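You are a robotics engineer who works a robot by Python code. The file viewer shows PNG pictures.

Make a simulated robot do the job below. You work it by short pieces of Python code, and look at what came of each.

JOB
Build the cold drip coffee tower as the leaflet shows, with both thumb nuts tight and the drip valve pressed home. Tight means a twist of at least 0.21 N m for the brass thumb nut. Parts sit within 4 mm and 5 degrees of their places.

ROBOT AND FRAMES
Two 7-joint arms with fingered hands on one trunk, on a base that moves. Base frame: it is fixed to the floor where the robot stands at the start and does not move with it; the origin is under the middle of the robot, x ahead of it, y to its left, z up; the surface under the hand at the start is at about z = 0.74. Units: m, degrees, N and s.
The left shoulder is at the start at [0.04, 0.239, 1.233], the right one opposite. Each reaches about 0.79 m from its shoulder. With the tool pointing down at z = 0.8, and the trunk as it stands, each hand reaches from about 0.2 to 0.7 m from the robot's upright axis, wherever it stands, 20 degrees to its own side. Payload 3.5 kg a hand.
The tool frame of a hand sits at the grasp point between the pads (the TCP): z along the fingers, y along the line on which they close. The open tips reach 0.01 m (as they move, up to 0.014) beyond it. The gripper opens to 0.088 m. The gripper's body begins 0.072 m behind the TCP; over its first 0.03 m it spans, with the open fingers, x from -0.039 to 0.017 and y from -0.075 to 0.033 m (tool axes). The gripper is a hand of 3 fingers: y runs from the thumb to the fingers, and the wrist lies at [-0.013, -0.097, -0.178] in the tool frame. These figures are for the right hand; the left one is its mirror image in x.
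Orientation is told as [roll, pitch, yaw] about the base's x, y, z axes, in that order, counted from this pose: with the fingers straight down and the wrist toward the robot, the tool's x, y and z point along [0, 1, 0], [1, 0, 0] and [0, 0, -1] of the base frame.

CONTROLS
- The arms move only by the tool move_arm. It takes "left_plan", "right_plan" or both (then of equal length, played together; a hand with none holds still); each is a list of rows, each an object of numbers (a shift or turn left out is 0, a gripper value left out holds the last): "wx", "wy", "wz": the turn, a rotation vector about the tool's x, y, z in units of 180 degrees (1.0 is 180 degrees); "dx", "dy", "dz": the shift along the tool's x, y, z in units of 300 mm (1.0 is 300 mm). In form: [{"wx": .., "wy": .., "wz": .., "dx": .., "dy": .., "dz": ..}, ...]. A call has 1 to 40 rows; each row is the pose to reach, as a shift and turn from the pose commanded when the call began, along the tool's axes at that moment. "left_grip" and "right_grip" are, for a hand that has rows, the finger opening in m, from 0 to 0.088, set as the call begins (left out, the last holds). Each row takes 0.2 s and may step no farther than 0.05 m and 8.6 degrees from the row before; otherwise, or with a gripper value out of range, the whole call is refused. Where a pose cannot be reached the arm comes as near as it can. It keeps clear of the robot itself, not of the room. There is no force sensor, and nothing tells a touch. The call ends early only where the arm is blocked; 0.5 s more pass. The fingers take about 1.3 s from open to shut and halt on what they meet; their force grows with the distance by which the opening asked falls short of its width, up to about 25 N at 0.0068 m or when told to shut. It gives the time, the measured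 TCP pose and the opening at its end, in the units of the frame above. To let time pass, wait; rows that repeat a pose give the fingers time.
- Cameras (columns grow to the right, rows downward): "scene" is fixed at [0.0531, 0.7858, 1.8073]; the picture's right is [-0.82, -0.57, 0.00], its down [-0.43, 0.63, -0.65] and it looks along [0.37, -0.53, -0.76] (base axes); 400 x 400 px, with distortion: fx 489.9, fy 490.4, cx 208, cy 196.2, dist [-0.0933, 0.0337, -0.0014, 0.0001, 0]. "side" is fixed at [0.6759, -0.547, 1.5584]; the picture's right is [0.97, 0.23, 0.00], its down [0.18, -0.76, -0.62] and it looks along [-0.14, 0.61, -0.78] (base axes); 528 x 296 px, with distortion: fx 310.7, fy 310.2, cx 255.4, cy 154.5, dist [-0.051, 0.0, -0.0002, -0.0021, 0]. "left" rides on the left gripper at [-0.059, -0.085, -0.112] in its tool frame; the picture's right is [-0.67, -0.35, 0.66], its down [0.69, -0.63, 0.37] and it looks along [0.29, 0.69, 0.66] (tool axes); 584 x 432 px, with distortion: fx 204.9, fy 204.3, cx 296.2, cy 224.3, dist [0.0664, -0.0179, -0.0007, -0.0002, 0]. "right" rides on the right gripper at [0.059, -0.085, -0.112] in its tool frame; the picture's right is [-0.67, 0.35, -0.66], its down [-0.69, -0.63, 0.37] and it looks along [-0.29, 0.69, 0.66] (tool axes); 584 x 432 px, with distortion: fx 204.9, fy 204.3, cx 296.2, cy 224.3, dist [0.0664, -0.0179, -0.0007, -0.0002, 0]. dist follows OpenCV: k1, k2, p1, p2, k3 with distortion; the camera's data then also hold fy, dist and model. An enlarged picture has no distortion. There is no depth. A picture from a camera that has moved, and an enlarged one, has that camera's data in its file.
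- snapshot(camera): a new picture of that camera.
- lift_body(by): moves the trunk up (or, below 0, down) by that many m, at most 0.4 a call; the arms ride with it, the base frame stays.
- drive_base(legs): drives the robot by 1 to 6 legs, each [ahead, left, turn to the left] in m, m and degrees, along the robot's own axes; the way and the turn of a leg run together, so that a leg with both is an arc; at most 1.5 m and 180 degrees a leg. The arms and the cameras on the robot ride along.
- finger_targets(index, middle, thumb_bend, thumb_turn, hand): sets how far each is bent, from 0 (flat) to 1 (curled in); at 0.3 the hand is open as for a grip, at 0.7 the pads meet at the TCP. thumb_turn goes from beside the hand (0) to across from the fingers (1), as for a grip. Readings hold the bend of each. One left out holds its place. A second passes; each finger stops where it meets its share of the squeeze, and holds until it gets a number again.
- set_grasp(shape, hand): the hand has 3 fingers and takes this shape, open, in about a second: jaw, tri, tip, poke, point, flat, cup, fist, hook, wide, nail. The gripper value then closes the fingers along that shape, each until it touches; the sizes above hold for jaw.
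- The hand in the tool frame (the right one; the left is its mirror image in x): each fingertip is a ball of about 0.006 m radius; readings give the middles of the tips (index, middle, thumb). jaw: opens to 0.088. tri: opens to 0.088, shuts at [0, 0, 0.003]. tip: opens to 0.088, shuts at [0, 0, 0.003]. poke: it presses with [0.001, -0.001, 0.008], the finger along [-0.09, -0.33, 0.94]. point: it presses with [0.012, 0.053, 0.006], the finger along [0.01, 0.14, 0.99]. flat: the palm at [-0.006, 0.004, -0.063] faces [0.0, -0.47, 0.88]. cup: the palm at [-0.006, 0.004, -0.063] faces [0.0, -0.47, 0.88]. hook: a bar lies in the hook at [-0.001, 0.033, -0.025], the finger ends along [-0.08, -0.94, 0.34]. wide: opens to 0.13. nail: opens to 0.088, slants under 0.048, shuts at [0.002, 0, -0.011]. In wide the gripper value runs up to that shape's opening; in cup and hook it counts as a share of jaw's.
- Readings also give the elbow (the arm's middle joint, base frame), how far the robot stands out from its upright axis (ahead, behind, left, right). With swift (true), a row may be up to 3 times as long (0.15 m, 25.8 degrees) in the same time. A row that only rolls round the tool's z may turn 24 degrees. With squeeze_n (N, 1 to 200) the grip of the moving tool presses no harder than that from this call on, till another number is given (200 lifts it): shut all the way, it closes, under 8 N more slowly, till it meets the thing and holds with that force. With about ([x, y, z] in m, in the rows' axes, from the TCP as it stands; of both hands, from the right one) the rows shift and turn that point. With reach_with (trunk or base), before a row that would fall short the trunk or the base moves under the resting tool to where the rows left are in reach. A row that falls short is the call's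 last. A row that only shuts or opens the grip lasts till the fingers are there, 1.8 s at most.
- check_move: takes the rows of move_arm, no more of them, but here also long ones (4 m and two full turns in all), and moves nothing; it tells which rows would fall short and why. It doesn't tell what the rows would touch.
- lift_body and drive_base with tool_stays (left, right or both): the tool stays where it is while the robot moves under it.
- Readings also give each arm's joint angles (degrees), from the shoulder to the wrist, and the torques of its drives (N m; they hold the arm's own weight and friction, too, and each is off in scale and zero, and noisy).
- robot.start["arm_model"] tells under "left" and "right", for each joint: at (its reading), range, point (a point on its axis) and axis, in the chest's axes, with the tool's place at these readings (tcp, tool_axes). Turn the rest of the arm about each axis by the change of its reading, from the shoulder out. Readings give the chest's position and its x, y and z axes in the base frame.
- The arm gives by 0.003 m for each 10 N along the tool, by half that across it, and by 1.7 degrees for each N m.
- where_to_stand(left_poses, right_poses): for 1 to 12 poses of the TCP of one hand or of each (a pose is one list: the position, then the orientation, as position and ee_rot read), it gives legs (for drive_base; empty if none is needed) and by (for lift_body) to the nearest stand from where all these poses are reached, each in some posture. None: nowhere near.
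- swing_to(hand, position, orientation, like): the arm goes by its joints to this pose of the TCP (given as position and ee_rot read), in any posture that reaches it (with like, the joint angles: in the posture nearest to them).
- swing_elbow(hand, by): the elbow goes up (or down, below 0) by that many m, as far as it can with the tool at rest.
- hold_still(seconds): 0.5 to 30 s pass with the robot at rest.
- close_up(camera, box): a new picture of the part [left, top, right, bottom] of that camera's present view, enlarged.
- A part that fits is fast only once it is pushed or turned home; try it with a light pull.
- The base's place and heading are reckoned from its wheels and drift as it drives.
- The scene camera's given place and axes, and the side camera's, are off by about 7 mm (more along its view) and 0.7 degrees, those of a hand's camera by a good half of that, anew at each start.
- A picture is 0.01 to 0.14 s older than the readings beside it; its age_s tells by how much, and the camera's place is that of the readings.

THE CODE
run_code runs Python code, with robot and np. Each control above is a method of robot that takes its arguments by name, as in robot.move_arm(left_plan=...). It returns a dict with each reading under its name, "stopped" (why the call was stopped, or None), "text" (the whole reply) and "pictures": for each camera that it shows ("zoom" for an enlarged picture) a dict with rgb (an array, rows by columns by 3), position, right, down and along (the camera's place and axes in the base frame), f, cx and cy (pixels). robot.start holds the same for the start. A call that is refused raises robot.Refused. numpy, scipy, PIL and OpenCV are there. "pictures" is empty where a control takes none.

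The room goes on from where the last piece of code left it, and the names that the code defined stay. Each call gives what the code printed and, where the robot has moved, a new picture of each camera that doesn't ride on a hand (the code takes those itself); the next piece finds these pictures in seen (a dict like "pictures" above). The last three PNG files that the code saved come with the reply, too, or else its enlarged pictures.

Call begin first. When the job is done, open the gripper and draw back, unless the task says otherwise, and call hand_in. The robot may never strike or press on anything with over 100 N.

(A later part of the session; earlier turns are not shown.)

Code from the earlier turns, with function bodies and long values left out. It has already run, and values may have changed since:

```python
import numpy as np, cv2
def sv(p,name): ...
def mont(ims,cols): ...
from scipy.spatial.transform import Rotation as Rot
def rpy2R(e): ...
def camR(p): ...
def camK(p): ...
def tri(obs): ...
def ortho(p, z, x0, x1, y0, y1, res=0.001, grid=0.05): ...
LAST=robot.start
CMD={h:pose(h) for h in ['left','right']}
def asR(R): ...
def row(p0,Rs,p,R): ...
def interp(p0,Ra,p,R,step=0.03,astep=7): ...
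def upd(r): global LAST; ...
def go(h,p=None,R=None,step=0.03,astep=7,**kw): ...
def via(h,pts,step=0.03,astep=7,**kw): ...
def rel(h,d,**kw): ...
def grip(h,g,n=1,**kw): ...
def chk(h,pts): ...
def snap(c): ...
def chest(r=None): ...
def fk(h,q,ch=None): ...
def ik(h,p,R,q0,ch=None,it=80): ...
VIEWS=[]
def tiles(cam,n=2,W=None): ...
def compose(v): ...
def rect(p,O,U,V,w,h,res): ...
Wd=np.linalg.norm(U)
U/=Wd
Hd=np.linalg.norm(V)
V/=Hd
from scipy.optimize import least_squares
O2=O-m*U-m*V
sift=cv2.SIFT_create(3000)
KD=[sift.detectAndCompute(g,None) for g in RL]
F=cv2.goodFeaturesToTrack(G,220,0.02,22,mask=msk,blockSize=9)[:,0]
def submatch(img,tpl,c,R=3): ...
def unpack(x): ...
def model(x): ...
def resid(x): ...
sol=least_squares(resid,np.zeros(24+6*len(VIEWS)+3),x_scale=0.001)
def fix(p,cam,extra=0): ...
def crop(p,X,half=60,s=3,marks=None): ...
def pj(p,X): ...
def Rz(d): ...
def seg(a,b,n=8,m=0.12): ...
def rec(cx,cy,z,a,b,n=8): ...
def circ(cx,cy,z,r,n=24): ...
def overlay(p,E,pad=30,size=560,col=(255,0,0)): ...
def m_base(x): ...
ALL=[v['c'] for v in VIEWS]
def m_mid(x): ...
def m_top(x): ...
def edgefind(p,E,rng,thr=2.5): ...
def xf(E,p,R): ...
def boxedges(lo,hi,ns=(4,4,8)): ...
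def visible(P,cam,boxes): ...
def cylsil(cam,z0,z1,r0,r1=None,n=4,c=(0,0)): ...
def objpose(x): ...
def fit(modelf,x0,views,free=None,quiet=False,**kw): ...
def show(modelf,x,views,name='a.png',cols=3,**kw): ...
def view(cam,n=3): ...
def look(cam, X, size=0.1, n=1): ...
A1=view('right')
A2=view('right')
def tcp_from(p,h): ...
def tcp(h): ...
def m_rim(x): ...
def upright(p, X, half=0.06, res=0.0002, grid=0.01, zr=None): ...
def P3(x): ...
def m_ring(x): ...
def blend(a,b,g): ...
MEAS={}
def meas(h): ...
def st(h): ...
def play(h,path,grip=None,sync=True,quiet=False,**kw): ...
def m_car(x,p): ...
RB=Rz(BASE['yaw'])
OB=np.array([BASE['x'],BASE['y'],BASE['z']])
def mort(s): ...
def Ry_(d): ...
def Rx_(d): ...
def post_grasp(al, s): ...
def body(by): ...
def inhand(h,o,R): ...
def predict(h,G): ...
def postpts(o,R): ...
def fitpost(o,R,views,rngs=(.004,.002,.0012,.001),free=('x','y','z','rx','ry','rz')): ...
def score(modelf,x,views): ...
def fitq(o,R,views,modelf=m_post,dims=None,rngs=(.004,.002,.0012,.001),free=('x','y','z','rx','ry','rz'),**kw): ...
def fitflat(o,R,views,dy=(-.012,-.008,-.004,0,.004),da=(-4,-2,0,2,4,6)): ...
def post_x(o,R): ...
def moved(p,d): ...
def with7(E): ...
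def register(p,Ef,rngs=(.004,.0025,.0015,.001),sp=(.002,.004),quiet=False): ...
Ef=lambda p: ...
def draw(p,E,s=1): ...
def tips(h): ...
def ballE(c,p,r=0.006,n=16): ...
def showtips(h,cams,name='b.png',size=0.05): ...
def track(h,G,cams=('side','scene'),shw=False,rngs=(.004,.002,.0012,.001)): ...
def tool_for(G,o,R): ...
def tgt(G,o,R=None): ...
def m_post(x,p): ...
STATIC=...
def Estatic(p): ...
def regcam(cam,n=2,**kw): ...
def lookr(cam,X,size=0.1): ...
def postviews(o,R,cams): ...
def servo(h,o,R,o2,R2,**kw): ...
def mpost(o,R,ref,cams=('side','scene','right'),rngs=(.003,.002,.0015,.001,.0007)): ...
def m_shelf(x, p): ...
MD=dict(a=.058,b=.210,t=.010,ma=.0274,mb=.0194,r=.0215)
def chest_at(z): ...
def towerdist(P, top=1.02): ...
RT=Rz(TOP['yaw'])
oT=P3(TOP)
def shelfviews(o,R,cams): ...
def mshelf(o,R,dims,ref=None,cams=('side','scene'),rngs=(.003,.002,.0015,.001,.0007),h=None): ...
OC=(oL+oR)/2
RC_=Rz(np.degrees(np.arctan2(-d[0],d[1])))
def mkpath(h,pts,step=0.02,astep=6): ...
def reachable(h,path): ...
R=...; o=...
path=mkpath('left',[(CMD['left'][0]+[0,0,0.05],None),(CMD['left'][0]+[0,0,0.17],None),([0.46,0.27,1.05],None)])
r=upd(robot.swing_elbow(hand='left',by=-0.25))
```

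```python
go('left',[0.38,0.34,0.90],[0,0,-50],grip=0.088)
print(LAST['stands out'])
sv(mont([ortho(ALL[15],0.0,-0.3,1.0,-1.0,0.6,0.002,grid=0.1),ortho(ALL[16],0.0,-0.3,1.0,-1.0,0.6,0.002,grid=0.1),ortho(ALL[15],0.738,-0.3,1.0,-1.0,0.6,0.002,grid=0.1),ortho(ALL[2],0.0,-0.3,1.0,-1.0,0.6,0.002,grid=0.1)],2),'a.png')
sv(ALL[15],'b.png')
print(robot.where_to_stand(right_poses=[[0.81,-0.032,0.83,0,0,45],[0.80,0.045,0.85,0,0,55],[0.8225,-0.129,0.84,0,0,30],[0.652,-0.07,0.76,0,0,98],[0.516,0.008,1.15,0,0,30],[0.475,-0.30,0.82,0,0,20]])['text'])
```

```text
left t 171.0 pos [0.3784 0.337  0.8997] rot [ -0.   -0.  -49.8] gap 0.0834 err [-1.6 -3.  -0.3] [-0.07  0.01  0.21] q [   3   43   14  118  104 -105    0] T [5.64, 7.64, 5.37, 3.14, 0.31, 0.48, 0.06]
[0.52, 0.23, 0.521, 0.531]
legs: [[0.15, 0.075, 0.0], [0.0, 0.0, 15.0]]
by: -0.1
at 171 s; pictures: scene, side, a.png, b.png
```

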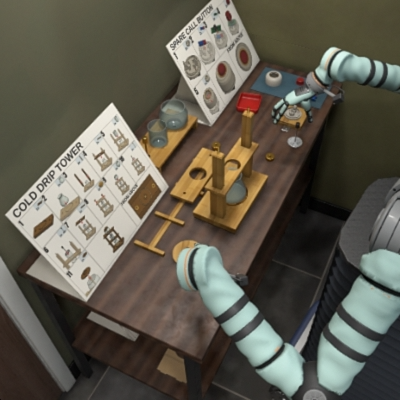

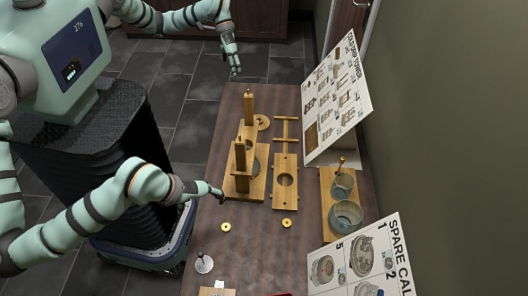

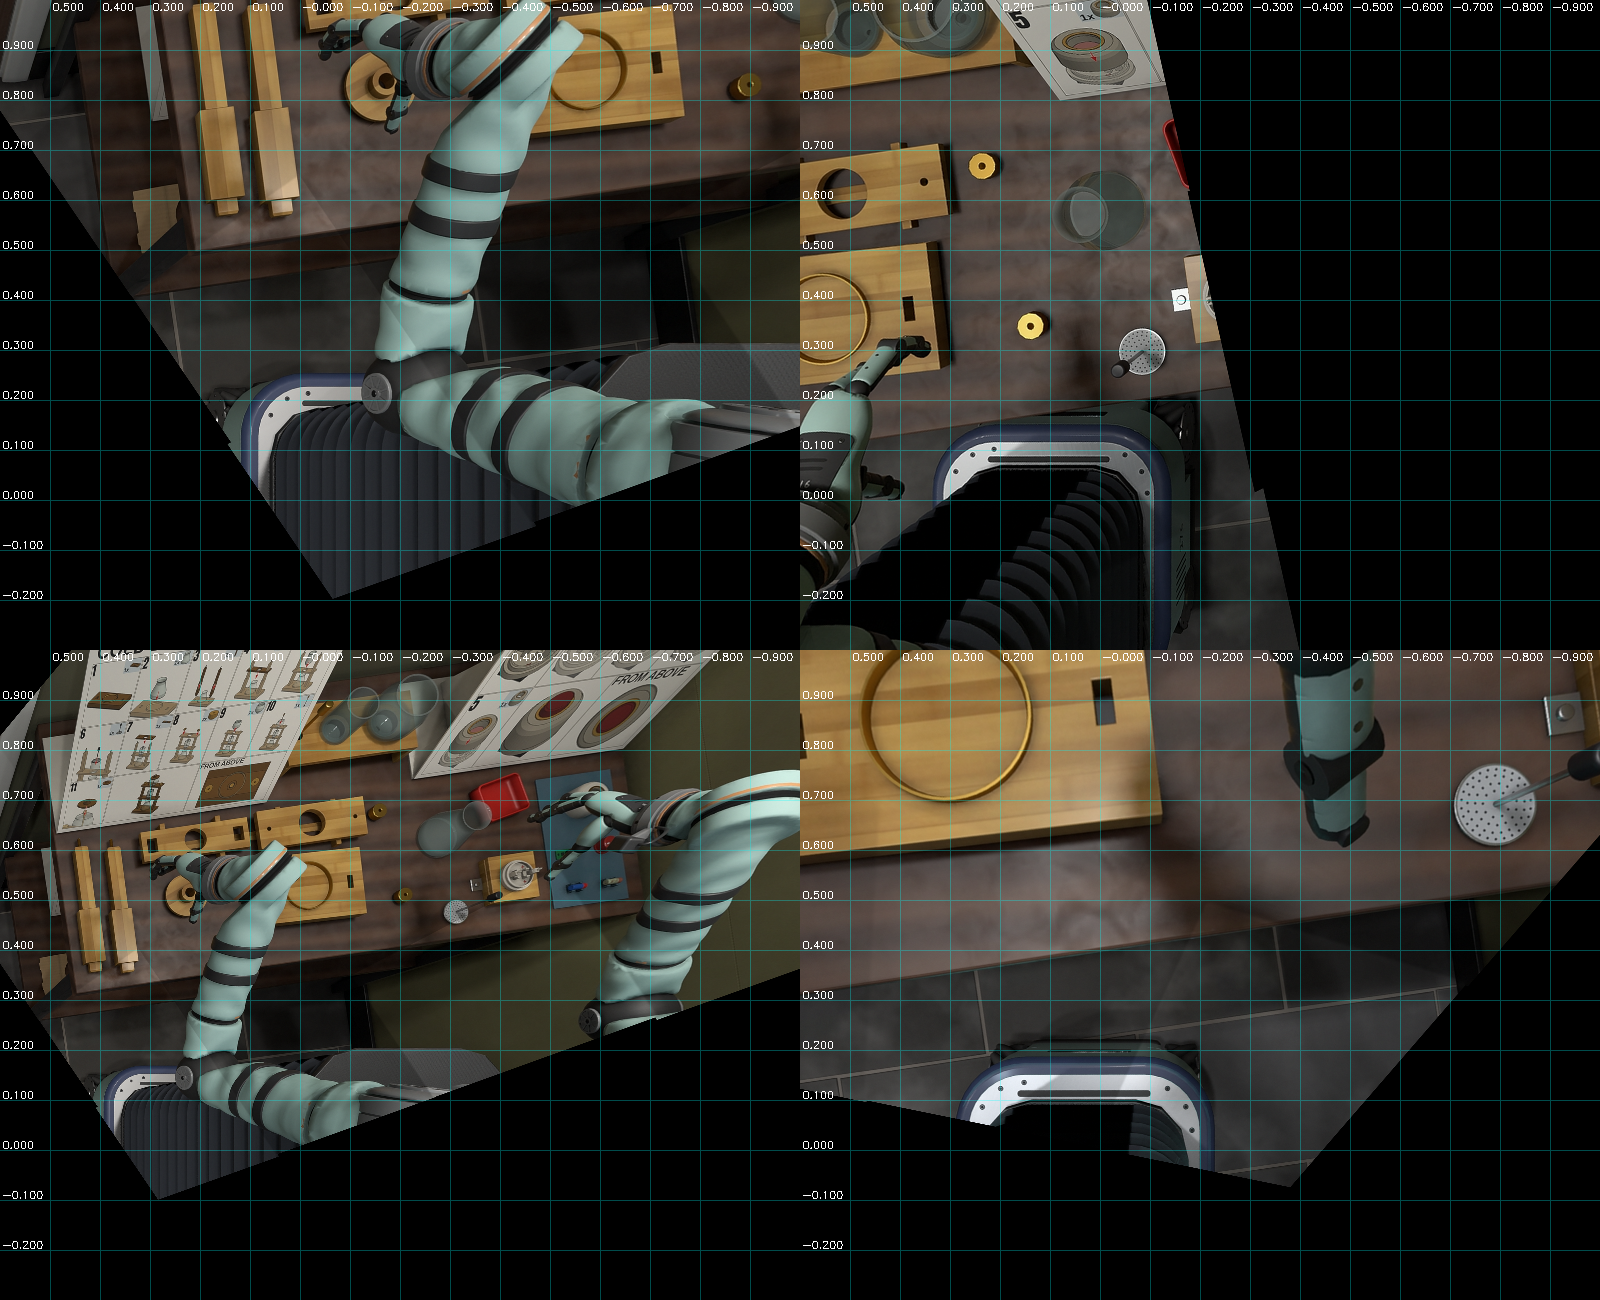

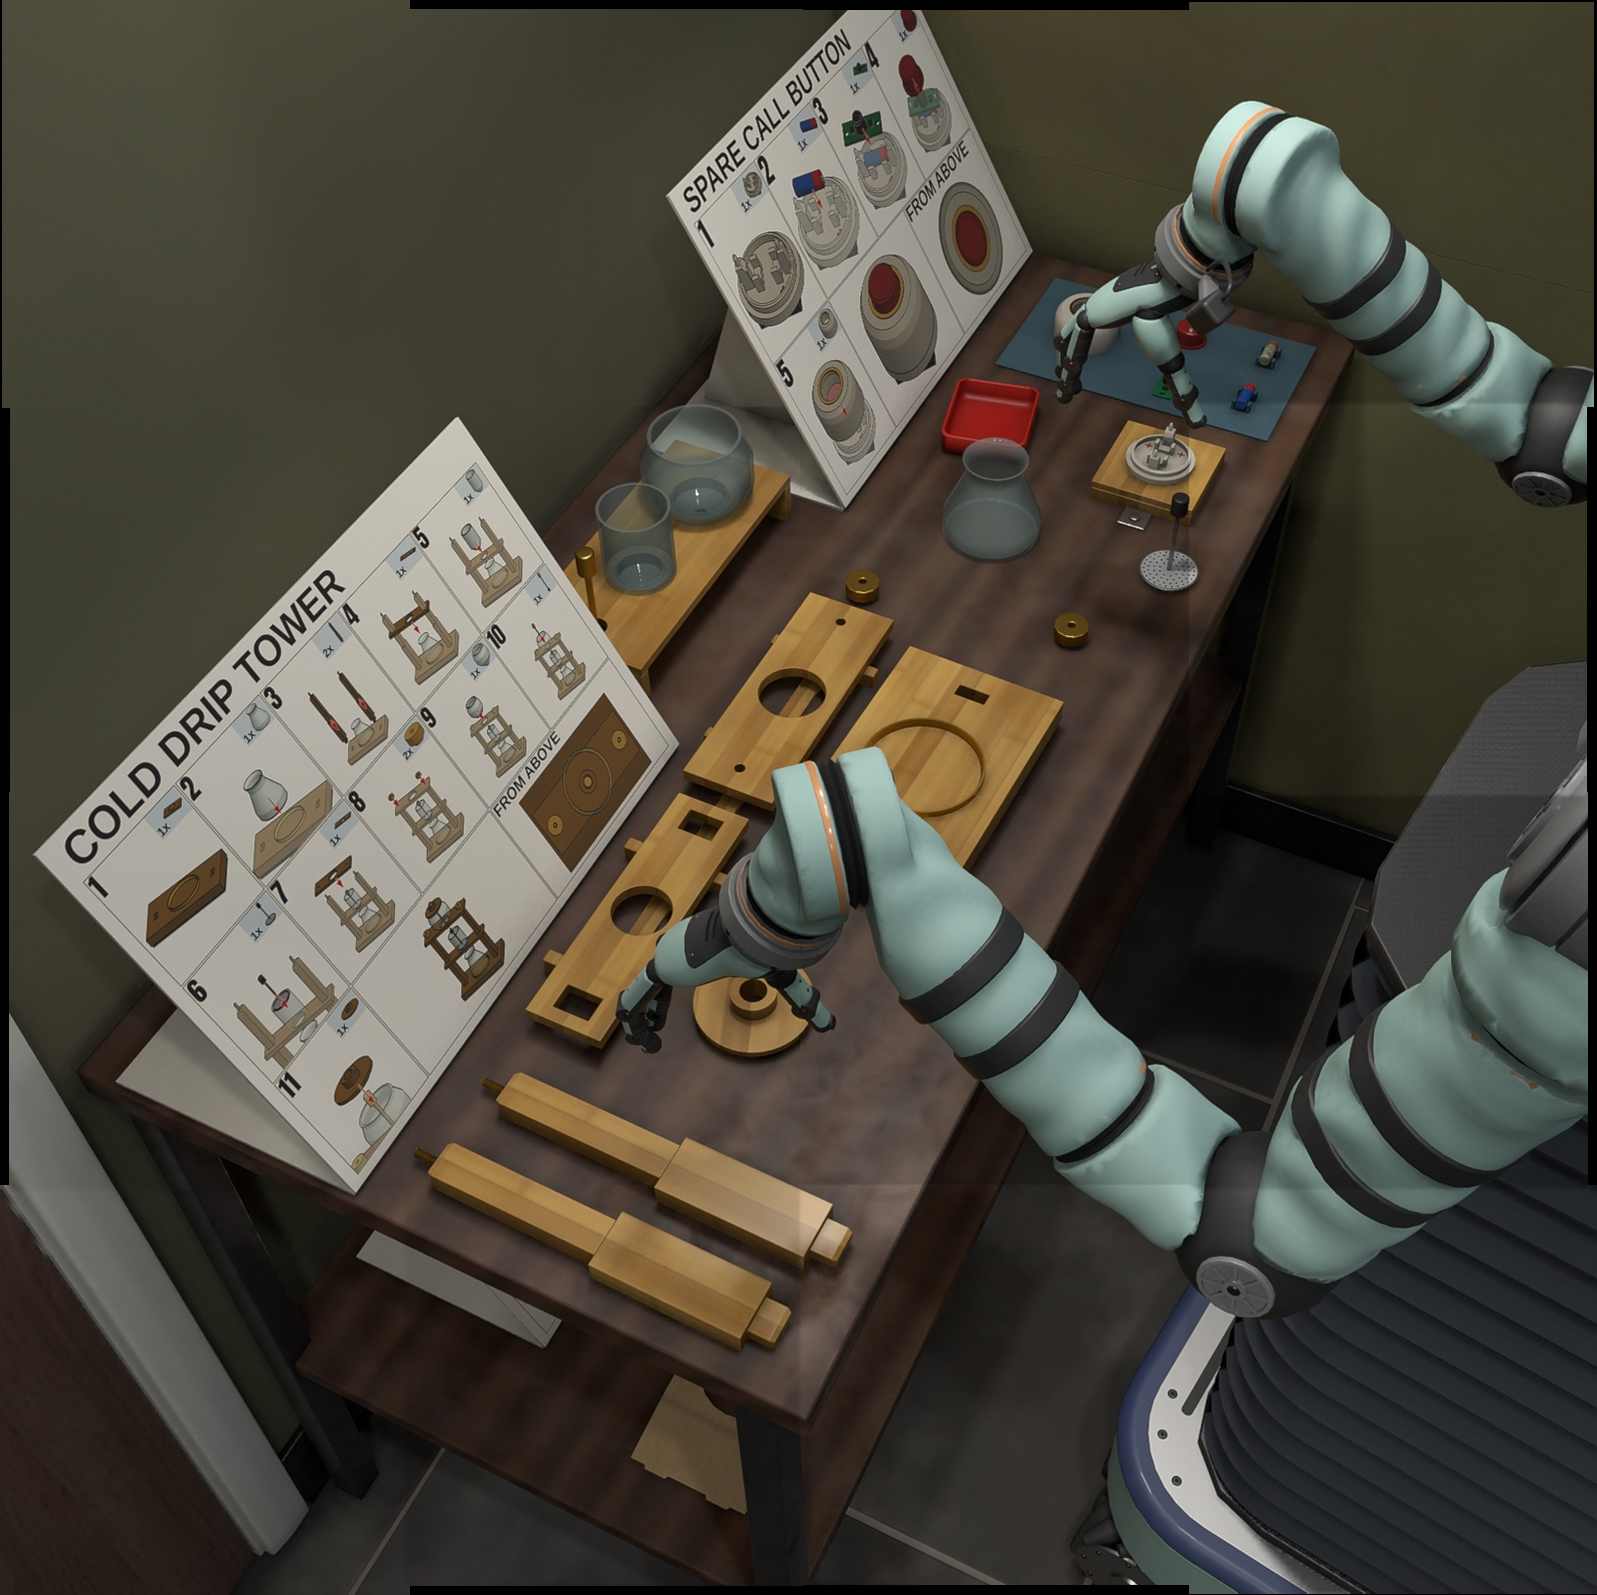

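```python
def m_knob(x,p):
    o,R=objpose(x); cam=R.T@(p['position']-o)   # origin: top of the knob
    E=np.vstack([cylsil(cam,-x['hk']+0.001,-0.002,x['rk'],n=6),cylsil(cam,-x['Lr'],-x['hk']-0.006,x['rr'],n=10)])
    c=circ(0,0,-x['hk'],x['rk'],24); v=(c[:,:2]@cam[:2])>0.3*x['rk']*np.linalg.norm(cam[:2])
    c2=circ(0,0,-0.0006,x['rk']-0.0006,24); v2=(c2[:,:2]@cam[:2])<-0.3*x['rk']*np.linalg.norm(cam[:2])
    E=np.vstack([with7(E),np.c_[c,v],np.c_[c2,v2]])
    if 'rd' in x: E=np.vstack([E,with7(circ(0,0,-x['H'],x['rd'],36))])
    return xf(E,o,R)
print('valve top',tri([(A2,(440,247)),(ALL[15],(585,551))]),'rod low',tri([(A2,(365,415)),(ALL[15],(594,620))]))
print('filter top',tri([(A1,(600,1086)),(ALL[15],(1181,497))]),'disc',tri([(A1,(497,1097)),(ALL[15],(1170,569))]))
print('nuts',tri([(A1,(217,815)),(ALL[15],(1072,625))]),tri([(A1,(469,445)),(ALL[15],(862,581))]))
def chest_b(z,bx,by,hd):
    c,C=chest_at(z); return np.array([bx,by,0])+Rz(hd)@c,Rz(hd)@C
for cz in (1.13,1.08):
    ch=chest_b(cz,0.11,-0.06,8); print('chest',ch[0])
    for nm,p_,e in [('top',oT+RT@[0,-0.065,-0.003],[0,0,98.2]),('cyl',[0.81,-0.032,0.83],[0,0,40]),('bowl',[0.8225,-0.129,0.84],[0,0,20]),('valve',[0.80,0.045,0.85],[0,0,55]),('filter',[0.475,-0.3,0.82],[0,0,20]),('above',[0.516,0.008,1.1],[0,0,20]),('above',[0.516,0.008,1.2],[0,0,50])]:
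        for q0 in ([40,40,-30,70,80,-90,10],):
            q,err,P=ik('right',p_,e,q0,ch); print('  ',nm,q.round(),round(err,4),'elbow',P[3].round(2),'wrist',P[5].round(2),'clear',towerdist(P).round(3))
```

```text
valve top (array([0.7978, 0.0365, 0.8599]), [0.1, 0.1]) rod low (array([0.7995, 0.0352, 0.7841]), [1.7, 1.7])
filter top (array([ 0.4766, -0.309 ,  0.8183]), [0.5, 0.5]) disc (array([ 0.4753, -0.3087,  0.7416]), [0.3, 0.3])
nuts (array([ 0.5048, -0.1958,  0.7534]), [0.4, 0.4]) (array([ 0.6713, -0.1453,  0.7534]), [0.0, 0.0])
chest [ 0.1325 -0.0568  1.13  ]
   top [ 50.  25. -30.  70.  99. -91. -34.] 0.0001 elbow [ 0.44 -0.33  0.93] wrist [ 0.68 -0.16  0.94] clear 0.115
   cyl [ 71.  16. -30.  44.  64. -67.  11.] 0.0 elbow [ 0.5  -0.25  1.01] wrist [ 0.74 -0.1   1.01] clear 0.101
   bowl [ 63.  27. -29.  59.  57. -75.  36.] 0.0 elbow [ 0.49 -0.32  0.99] wrist [ 0.74 -0.17  1.02] clear 0.156
   valve [ 88.   4. -29.  11.  78. -59. -19.] 0.0022 elbow [ 0.49 -0.16  1.08] wrist [ 0.75 -0.04  1.03] clear 0.054
   filter [-12.  53.  -0. 142.  60. -82.  49.] 0.0091 elbow [ 0.18 -0.54  0.95] wrist [ 0.4  -0.35  0.99] clear 0.246
   above [ 101.   37.  -52.  120.  119. -134.  134.] 0.0 elbow [ 0.52 -0.3   1.19] wrist [ 0.43 -0.04  1.28] clear 0.215
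   above [ 104.   40.  -38.  108.  126. -122.   90.] 0.0001 elbow [ 0.52 -0.31  1.22] wrist [ 0.46 -0.07  1.38] clear 0.282
chest [ 0.1546 -0.0537  1.08  ]
   top [ 53.  30. -29.  84. 103. -97. -22.] 0.0001 elbow [ 0.47 -0.35  0.89] wrist [ 0.68 -0.16  0.94] clear 0.116
   cyl [ 72.  22. -29.  62.  67. -81.  24.] 0.0002 elbow [ 0.52 -0.27  0.95] wrist [ 0.74 -0.1   1.01] clear 0.118
   bowl [ 66.  32. -27.  73.  63. -87.  45.] 0.0 elbow [ 0.51 -0.34  0.95] wrist [ 0.74 -0.17  1.02] clear 0.166
   valve [ 82.  13. -28.  45.  74. -78.   6.] 0.0 elbow [ 0.53 -0.21  0.99] wrist [ 0.75 -0.04  1.03] clear 0.073
   filter [-64. 109.  44. 142.  45. -39.  83.] 0.0292 elbow [ 0.3  -0.56  1.16] wrist [ 0.42 -0.36  0.99] clear 0.251
   above [ 115.   41.  -52.  118.  129. -133.  136.] 0.0002 elbow [ 0.53 -0.29  1.2 ] wrist [ 0.43 -0.04  1.28] clear 0.215
   above [ 117.   43.  -39.  104.  135. -125.   92.] 0.0001 elbow [ 0.52 -0.3   1.21] wrist [ 0.46 -0.07  1.38] clear 0.274
at 171 s; pictures: none, as the robot has not moved
```

```python
go('right',[0.42,-0.26,0.95],[0,0,35])
r=upd(robot.drive_base(legs=[[0.09,-0.05,8.0]])); print(r['stopped'],r['robot x, y, heading'],r['chest position'],r['stands out'])
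WC=[np.eye(3),np.zeros(3)]
def pose(h,r=None):
    r=r or LAST; return WC[0]@np.array(r[h+'_position'],float)+WC[1],WC[0]@rpy2R(r[h+'_ee_rot'])
def chest(r=None):
    r=r or LAST; M=np.array(r['chest axes'],float).T; u,s,vt=np.linalg.svd(M); return WC[0]@np.array(r['chest position'],float)+WC[1],WC[0]@u@vt
def wc(p,cam):
    if cam not in('left','right'): return p
    q=dict(p); q['position']=WC[0]@np.array(p['position'])+WC[1]; q['right'],q['down'],q['along']=(WC[0]@camR(p)).T; return q
def snap(c): return wc(robot.snapshot(camera=c)['pictures'][c],c)
def zoom(cam,box): return wc(robot.close_up(camera=cam,box=box)['pictures']['zoom'],cam)
def shelf_x(o,R,d): return dict(x=o[0],y=o[1],z=o[2],rx=0,ry=0,rz=0,R0=R,**d)
oS,RS=OC+[0,0,0.115],RC_
STATIC['shelf']=lambda p:m_shelf(shelf_x(oS,RS,MD),p)
for h in ('left','right'): st(h); CMD[h]=MEAS[h]
VL=view('left',3); VR=view('right',3)
sv(draw(VL,Estatic(VL)),'a.png'); sv(draw(VR,Estatic(VR)),'b.png')
```

```text
right t 172.2 pos [ 0.4199 -0.2597  0.9496] rot [-0.1 -0.3 34.9] gap 0.0831 err [-0.1  0.3 -0.4] [ 0.09 -0.24 -0.15] q [ 18  62  -9 127  88 -86  34] T [7.43, 8.3, 4.85, 2.12, 0.01, 0.23, 0.15]
None [0.0921, -0.0419, 8.5] [0.0958, -0.0422, 1.1844] [0.48, 0.264, 0.521, 0.575]
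left t 174.0 pos [0.419  0.3456 0.8999] rot [ -0.1   0.  -41.5] gap 0.0834 err [40.3  8.   0.2] [0.04 0.06 8.29] q [   3   43   15  119  104 -105    0] T [4.93, 7.03, 5.12, 2.91, 0.19, 0.52, -0.04]
right t 174.0 pos [ 0.5454 -0.2385  0.9497] rot [-0.   0.1 43.7] gap 0.0831 err [125.5  21.3   0. ] [-0.18  0.27  8.85] q [ 19  62 -10 127  89 -86  33] T [6.69, 8.24, 5.07, 2.1, -0.1, 0.32, 0.14]
at 174 s; pictures: scene, side, a.png, b.png
```

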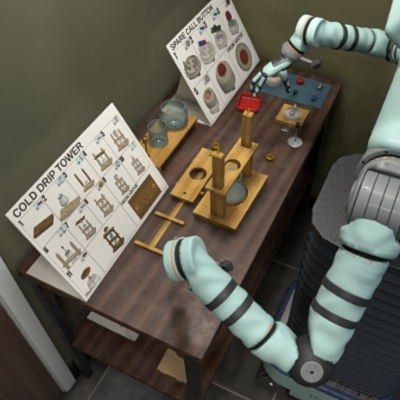

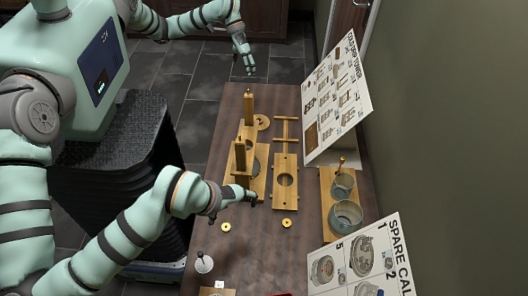

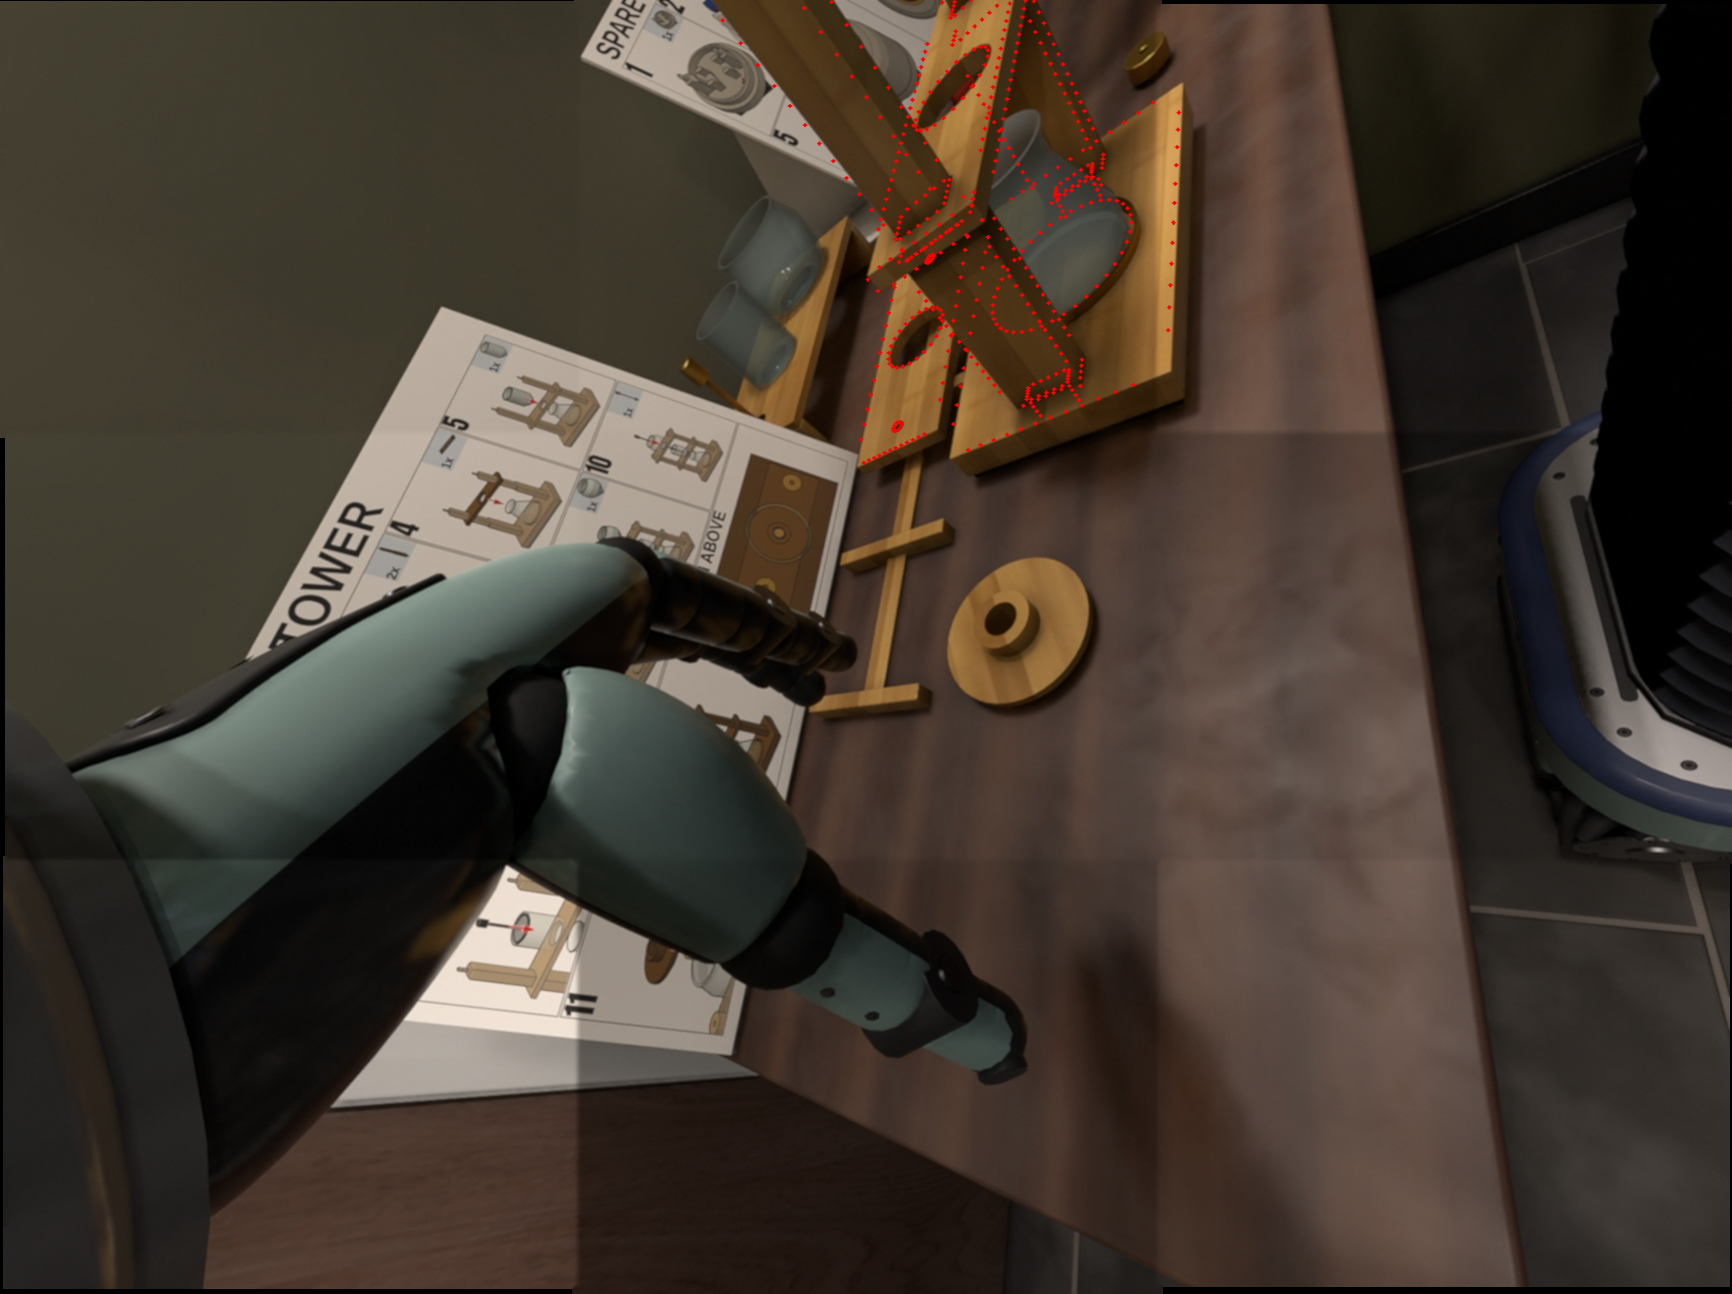

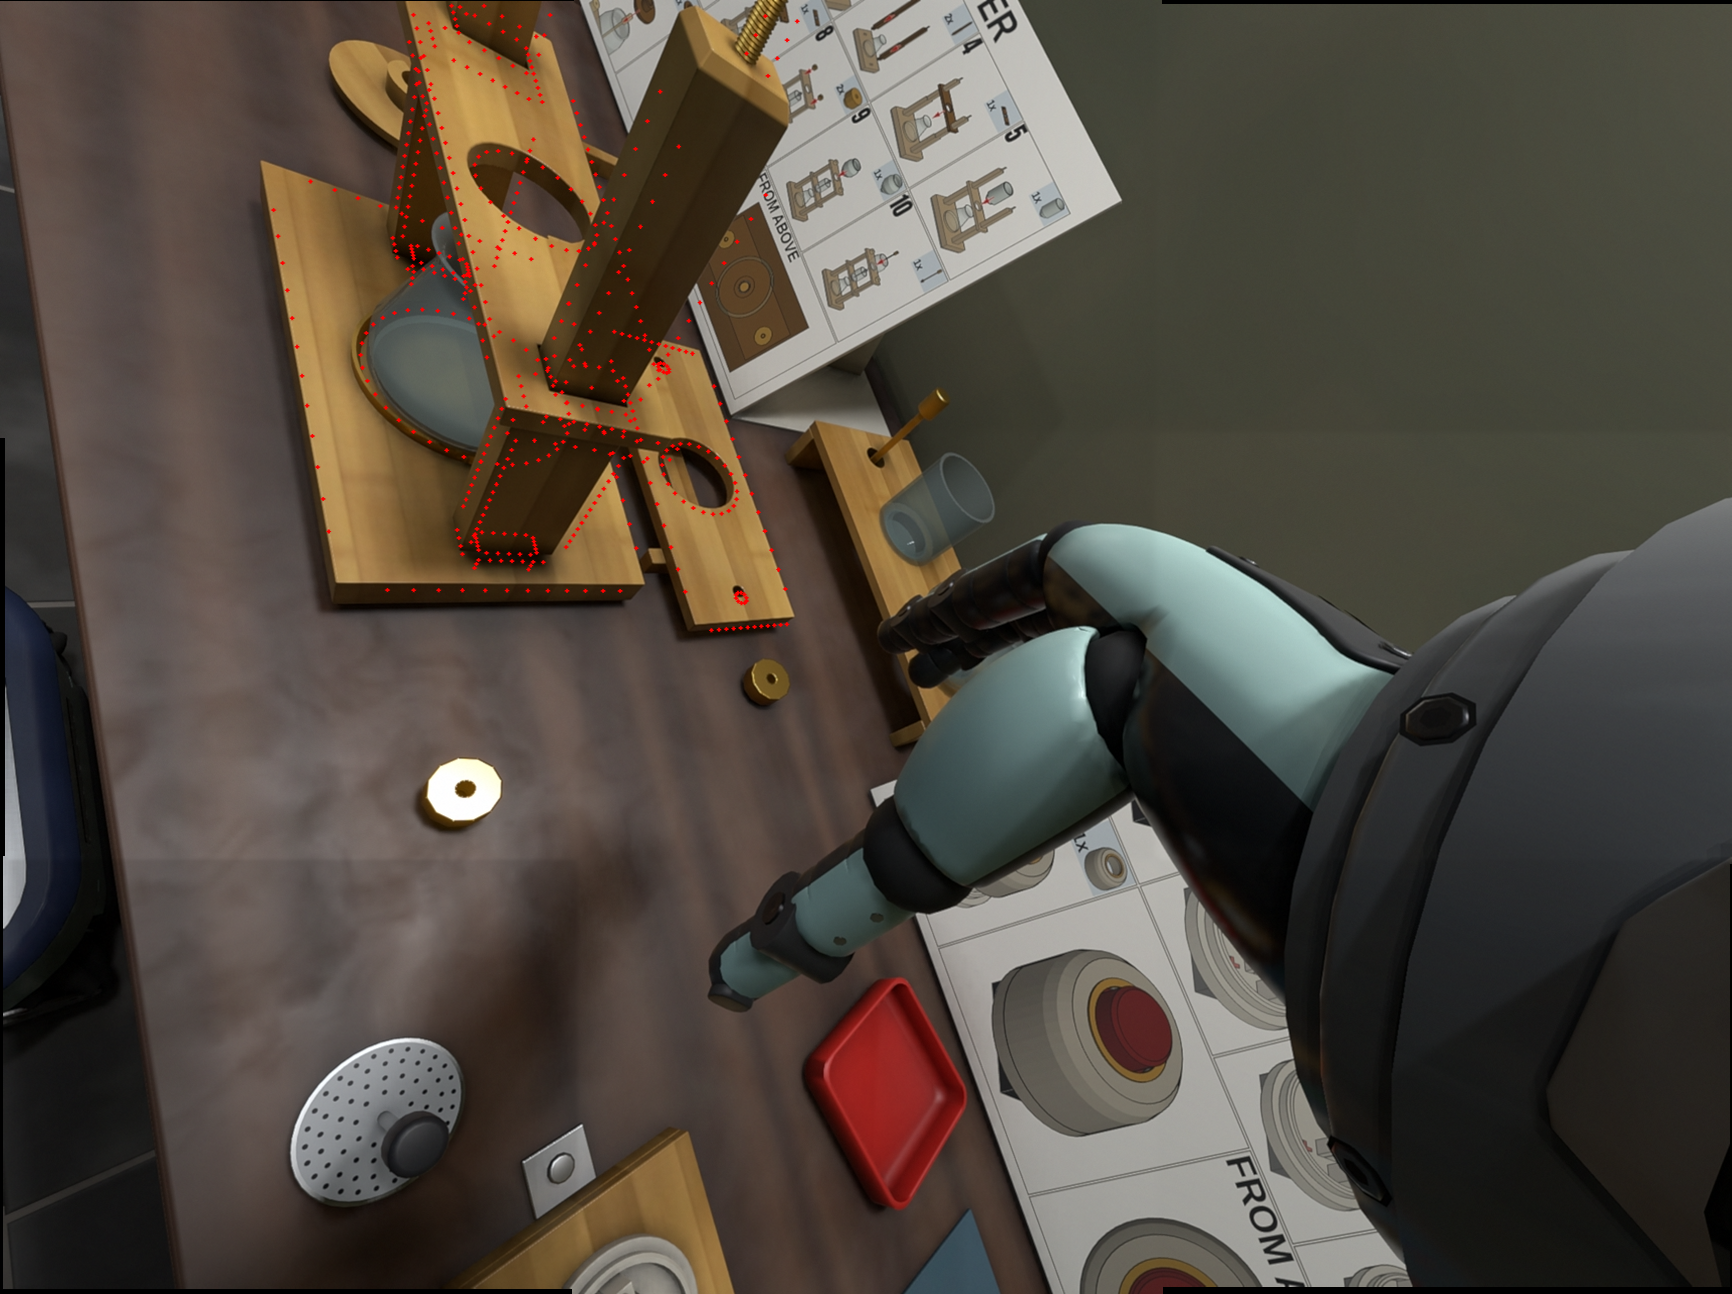

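```python
Pm,Rm,XL=model(sol.x)
LEAF=dict(O2=O2.copy(),U=U.copy(),V=V.copy(),W=Wd+0.04,H=Hd+0.04,G=cv2.GaussianBlur(cv2.cvtColor(rect(VIEWS[15]['hi'],O2,U,V,Wd+0.04,Hd+0.04,0.0005),cv2.COLOR_RGB2GRAY),(0,0),1.0),F=F.copy(),X=XL.copy(),KD=KD[15])
def leafmatch(p):
    Lf=LEAF; g=cv2.cvtColor(rect(p,Lf['O2'],Lf['U'],Lf['V'],Lf['W'],Lf['H'],0.0005),cv2.COLOR_RGB2GRAY); kd=sift.detectAndCompute(g,None)
    if kd[1] is None or len(kd[0])<20: return np.zeros((0,3)),np.zeros((0,2))
    ms=cv2.BFMatcher().knnMatch(Lf['KD'][1],kd[1],k=2)
    ms=[a for a,b in ms if a.distance<0.85*b.distance and np.linalg.norm(np.array(Lf['KD'][0][a.queryIdx].pt)-kd[0][a.trainIdx].pt)<70]
    if len(ms)<15: return np.zeros((0,3)),np.zeros((0,2))
    H,inl=cv2.findHomography(np.array([Lf['KD'][0][a.queryIdx].pt for a in ms]),np.array([kd[0][a.trainIdx].pt for a in ms]),cv2.RANSAC,1.5)
    if H is None: return np.zeros((0,3)),np.zeros((0,2))
    Wp=cv2.GaussianBlur(cv2.warpPerspective(g,H,Lf['G'].shape[::-1],flags=cv2.INTER_CUBIC|cv2.WARP_INVERSE_MAP),(0,0),1.0); Xs=[];us=[]
    for j,c in enumerate(Lf['F']):
        c2,s=submatch(Wp,cv2.getRectSubPix(Lf['G'],(31,31),(float(c[0]),float(c[1]))),c)
        if s>0.9:
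            q=H@np.r_[c2,1]; q=q[:2]/q[2]; us.append(pj(p,Lf['O2']+q[0]*0.0005*Lf['U']+q[1]*0.0005*Lf['V'])[0]); Xs.append(Lf['X'][j])
    return np.array(Xs).reshape(-1,3),np.array(us).reshape(-1,2)
OCC=[((-.065,-.11,-.028),(.065,.11,0))]
for s in (1,-1): OCC+=[((-.0195,s*.085-.0082,0),(.0195,s*.085+.0082,.105)),((-.0125,s*.085-.0082,0),(.0125,s*.085+.0082,.228))]
OCC+=[((-.0285,-.1045,.1055),(.0285,.1045,.1145)),((-.03,-.03,0.001),(.03,.03,.07))]
def occl(E,p):
    E=with7(E).copy(); E[:,6]*=visible((E[:,:3]-OB)@RB,(p['position']-OB)@RB,OCC); return E
def Estatic(p): return occl(np.vstack([f(p) for f in STATIC.values()]),p)
def register(p,Ef=None,rngs=(.003,.002,.0015,.001),sp=(.003,.006),quiet=False,leaf=True):
    Ef=Ef or Estatic
    if '_g' not in p: p['_g']=cv2.GaussianBlur(p['rgb'].astype(np.float32),(0,0),0.8)
    d=np.zeros(6); XL_,uL=leafmatch(p) if leaf else (np.zeros((0,3)),np.zeros((0,2)))
    sL=np.linalg.norm(XL_-p['position'],axis=1)[:,None]/p['f']*1000*0.7
    for rng in ((None,) if len(XL_)>15 else ())+tuple(rngs):
        q=moved(p,d); E=Ef(q); m=edgefind(q,E,rng) if rng else np.zeros((0,6)); X=E[m[:,0].astype(int),:3]
        def r(v): 
            q=moved(p,v); return np.r_[((pj(q,X)-m[:,1:3])*m[:,3:5]).sum(1)/m[:,5]*1000,((pj(q,XL_)-uL)*sL).ravel(),0.3*v[:3]/sp[0],0.3*v[3:]/sp[1]]
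        s=least_squares(r,d,loss='cauchy',f_scale=(rng or 0.01)*250,x_scale=0.001); d=s.x
    if not quiet: print('reg world mm',(camR(p)@d[:3]*1000).round(1),'deg',np.degrees(camR(p)@d[3:]).round(2),'n',len(m),len(XL_),'med',np.median(np.abs(s.fun[:len(m)])).round(2) if len(m) else None,np.median(np.abs(s.fun[len(m):-6])).round(2) if len(XL_) else None)
    q=moved(p,d); q['d']=d; return q
QL=register(VL); QR=register(VR)
def setWC(pairs):
    a=np.mean([Rot.from_matrix(camR(q)@camR(p).T).as_rotvec()[2] for p,q in pairs]); D=Rz(np.degrees(a))
    t=np.mean([q['position']-D@p['position'] for p,q in pairs],0); t[2]=0
    WC[1]=D@WC[1]+t; WC[0]=D@WC[0]; print('WC yaw',np.degrees(a),'t',t)
    for h in CMD: CMD[h]=(D@CMD[h][0]+t,D@CMD[h][1])
setWC([(VL,QL),(VR,QR)])
sv(draw(QR,Estatic(QR)),'b.png')
```

```text
Traceback (most recent call last):
  File "code58", line 2, in <module>
    Pm,Rm,XL=model(sol.x)
             ~~~~~^^^^^^^
  File "code11", line 41, in model
    c,pv,pl=unpack(x)
            ~~~~~~^^^
  File "code11", line 38, in unpack
    c=x[:24].reshape(4,6); pv=x[24:24+6*len(VIEWS)].reshape(-1,6); pl=x[24+6*len(VIEWS):]
                              ~~~~~~~~~~~~~~~~~~~~~~~~~~~~~^^^^^^
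ValueError: cannot reshape array of size 105 into shape (6)
at 174 s; pictures: none, as the robot has not moved
```

```python
def unpack(x): return x[:24].reshape(4,6),x[24:24+6*17].reshape(-1,6),x[24+6*17:]
ref=15; res=0.0005
Pm,Rm,XL=model(sol.x)
LEAF=dict(O2=O2.copy(),U=U.copy(),V=V.copy(),W=Wd+0.04,H=Hd+0.04,G=cv2.GaussianBlur(cv2.cvtColor(rect(VIEWS[15]['hi'],O2,U,V,Wd+0.04,Hd+0.04,0.0005),cv2.COLOR_RGB2GRAY),(0,0),1.0),F=F.copy(),X=XL.copy(),KD=KD[15])
def leafmatch(p):
    Lf=LEAF; g=cv2.cvtColor(rect(p,Lf['O2'],Lf['U'],Lf['V'],Lf['W'],Lf['H'],0.0005),cv2.COLOR_RGB2GRAY); kd=sift.detectAndCompute(g,None)
    if kd[1] is None or len(kd[0])<20: return np.zeros((0,3)),np.zeros((0,2))
    ms=cv2.BFMatcher().knnMatch(Lf['KD'][1],kd[1],k=2)
    ms=[a for a,b in ms if a.distance<0.85*b.distance and np.linalg.norm(np.array(Lf['KD'][0][a.queryIdx].pt)-kd[0][a.trainIdx].pt)<70]
    if len(ms)<15: return np.zeros((0,3)),np.zeros((0,2))
    H,inl=cv2.findHomography(np.array([Lf['KD'][0][a.queryIdx].pt for a in ms]),np.array([kd[0][a.trainIdx].pt for a in ms]),cv2.RANSAC,1.5)
    if H is None: return np.zeros((0,3)),np.zeros((0,2))
    Wp=cv2.GaussianBlur(cv2.warpPerspective(g,H,Lf['G'].shape[::-1],flags=cv2.INTER_CUBIC|cv2.WARP_INVERSE_MAP),(0,0),1.0); Xs=[];us=[]
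    for j,c in enumerate(Lf['F']):
        c2,s=submatch(Wp,cv2.getRectSubPix(Lf['G'],(31,31),(float(c[0]),float(c[1]))),c)
        if s>0.9:
            q=H@np.r_[c2,1]; q=q[:2]/q[2]; us.append(pj(p,Lf['O2']+q[0]*0.0005*Lf['U']+q[1]*0.0005*Lf['V'])[0]); Xs.append(Lf['X'][j])
    return np.array(Xs).reshape(-1,3),np.array(us).reshape(-1,2)
OCC=[((-.065,-.11,-.028),(.065,.11,-0.0003))]
for s in (1,-1): OCC+=[((-.019,s*.085-.0078,0),(.019,s*.085+.0078,.1045)),((-.012,s*.085-.0078,0),(.012,s*.085+.0078,.228))]
OCC+=[((-.028,-.104,.1055),(.028,.104,.1145)),((-.03,-.03,0.001),(.03,.03,.07))]
def occl(E,p):
    E=with7(E).copy(); E[:,6]*=visible((E[:,:3]-OB)@RB,(p['position']-OB)@RB,OCC); return E
def Estatic(p): return occl(np.vstack([f(p) for f in STATIC.values()]),p)
def register(p,Ef=None,rngs=(.003,.002,.0015,.001),sp=(.003,.006),quiet=False,leaf=True):
    Ef=Ef or Estatic
    if '_g' not in p: p['_g']=cv2.GaussianBlur(p['rgb'].astype(np.float32),(0,0),0.8)
    d=np.zeros(6); XL_,uL=leafmatch(p) if leaf else (np.zeros((0,3)),np.zeros((0,2)))
    sL=np.linalg.norm(XL_-p['position'],axis=1)[:,None]/p['f']*1000*0.7
    for rng in ((None,) if len(XL_)>15 else ())+tuple(rngs):
        q=moved(p,d); E=Ef(q); m=edgefind(q,E,rng) if rng else np.zeros((0,6)); X=E[m[:,0].astype(int),:3]
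        def r(v): 
            q=moved(p,v); return np.r_[((pj(q,X)-m[:,1:3])*m[:,3:5]).sum(1)/m[:,5]*1000,((pj(q,XL_)-uL)*sL).ravel(),0.3*v[:3]/sp[0],0.3*v[3:]/sp[1]]
        s=least_squares(r,d,loss='cauchy',f_scale=(rng or 0.01)*250,x_scale=0.001); d=s.x
    if not quiet: print('reg world mm',(camR(p)@d[:3]*1000).round(1),'deg',np.degrees(camR(p)@d[3:]).round(2),'n',len(m),len(XL_),'med',np.median(np.abs(s.fun[:len(m)])).round(2) if len(m) else None,np.median(np.abs(s.fun[len(m):-6])).round(2) if len(XL_) else None)
    q=moved(p,d); q['d']=d; return q
QL=register(VL); QR=register(VR)
def setWC(pairs):
    a=np.mean([Rot.from_matrix(camR(q)@camR(p).T).as_rotvec()[2] for p,q in pairs]); D=Rz(np.degrees(a))
    t=np.mean([q['position']-D@p['position'] for p,q in pairs],0); t[2]=0
    WC[1]=D@WC[1]+t; WC[0]=D@WC[0]; print('WC yaw',np.degrees(a),'t',t)
    for h in CMD: CMD[h]=(D@CMD[h][0]+t,D@CMD[h][1])
setWC([(VL,QL),(VR,QR)])
sv(draw(QR,Estatic(QR)),'b.png')
```

```text
reg world mm [ 2.4 -1.2  0.1] deg [ 0.08 -0.02 -0.05] n 293 83 med 0.25 0.06
reg world mm [ 1.  -4.   0.5] deg [ 0.09  0.16 -0.3 ] n 346 102 med 0.21 0.03
WC yaw -0.1770154932573908 t [ 0.0016 -0.0014  0.    ]
at 174 s; pictures: b.png
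```

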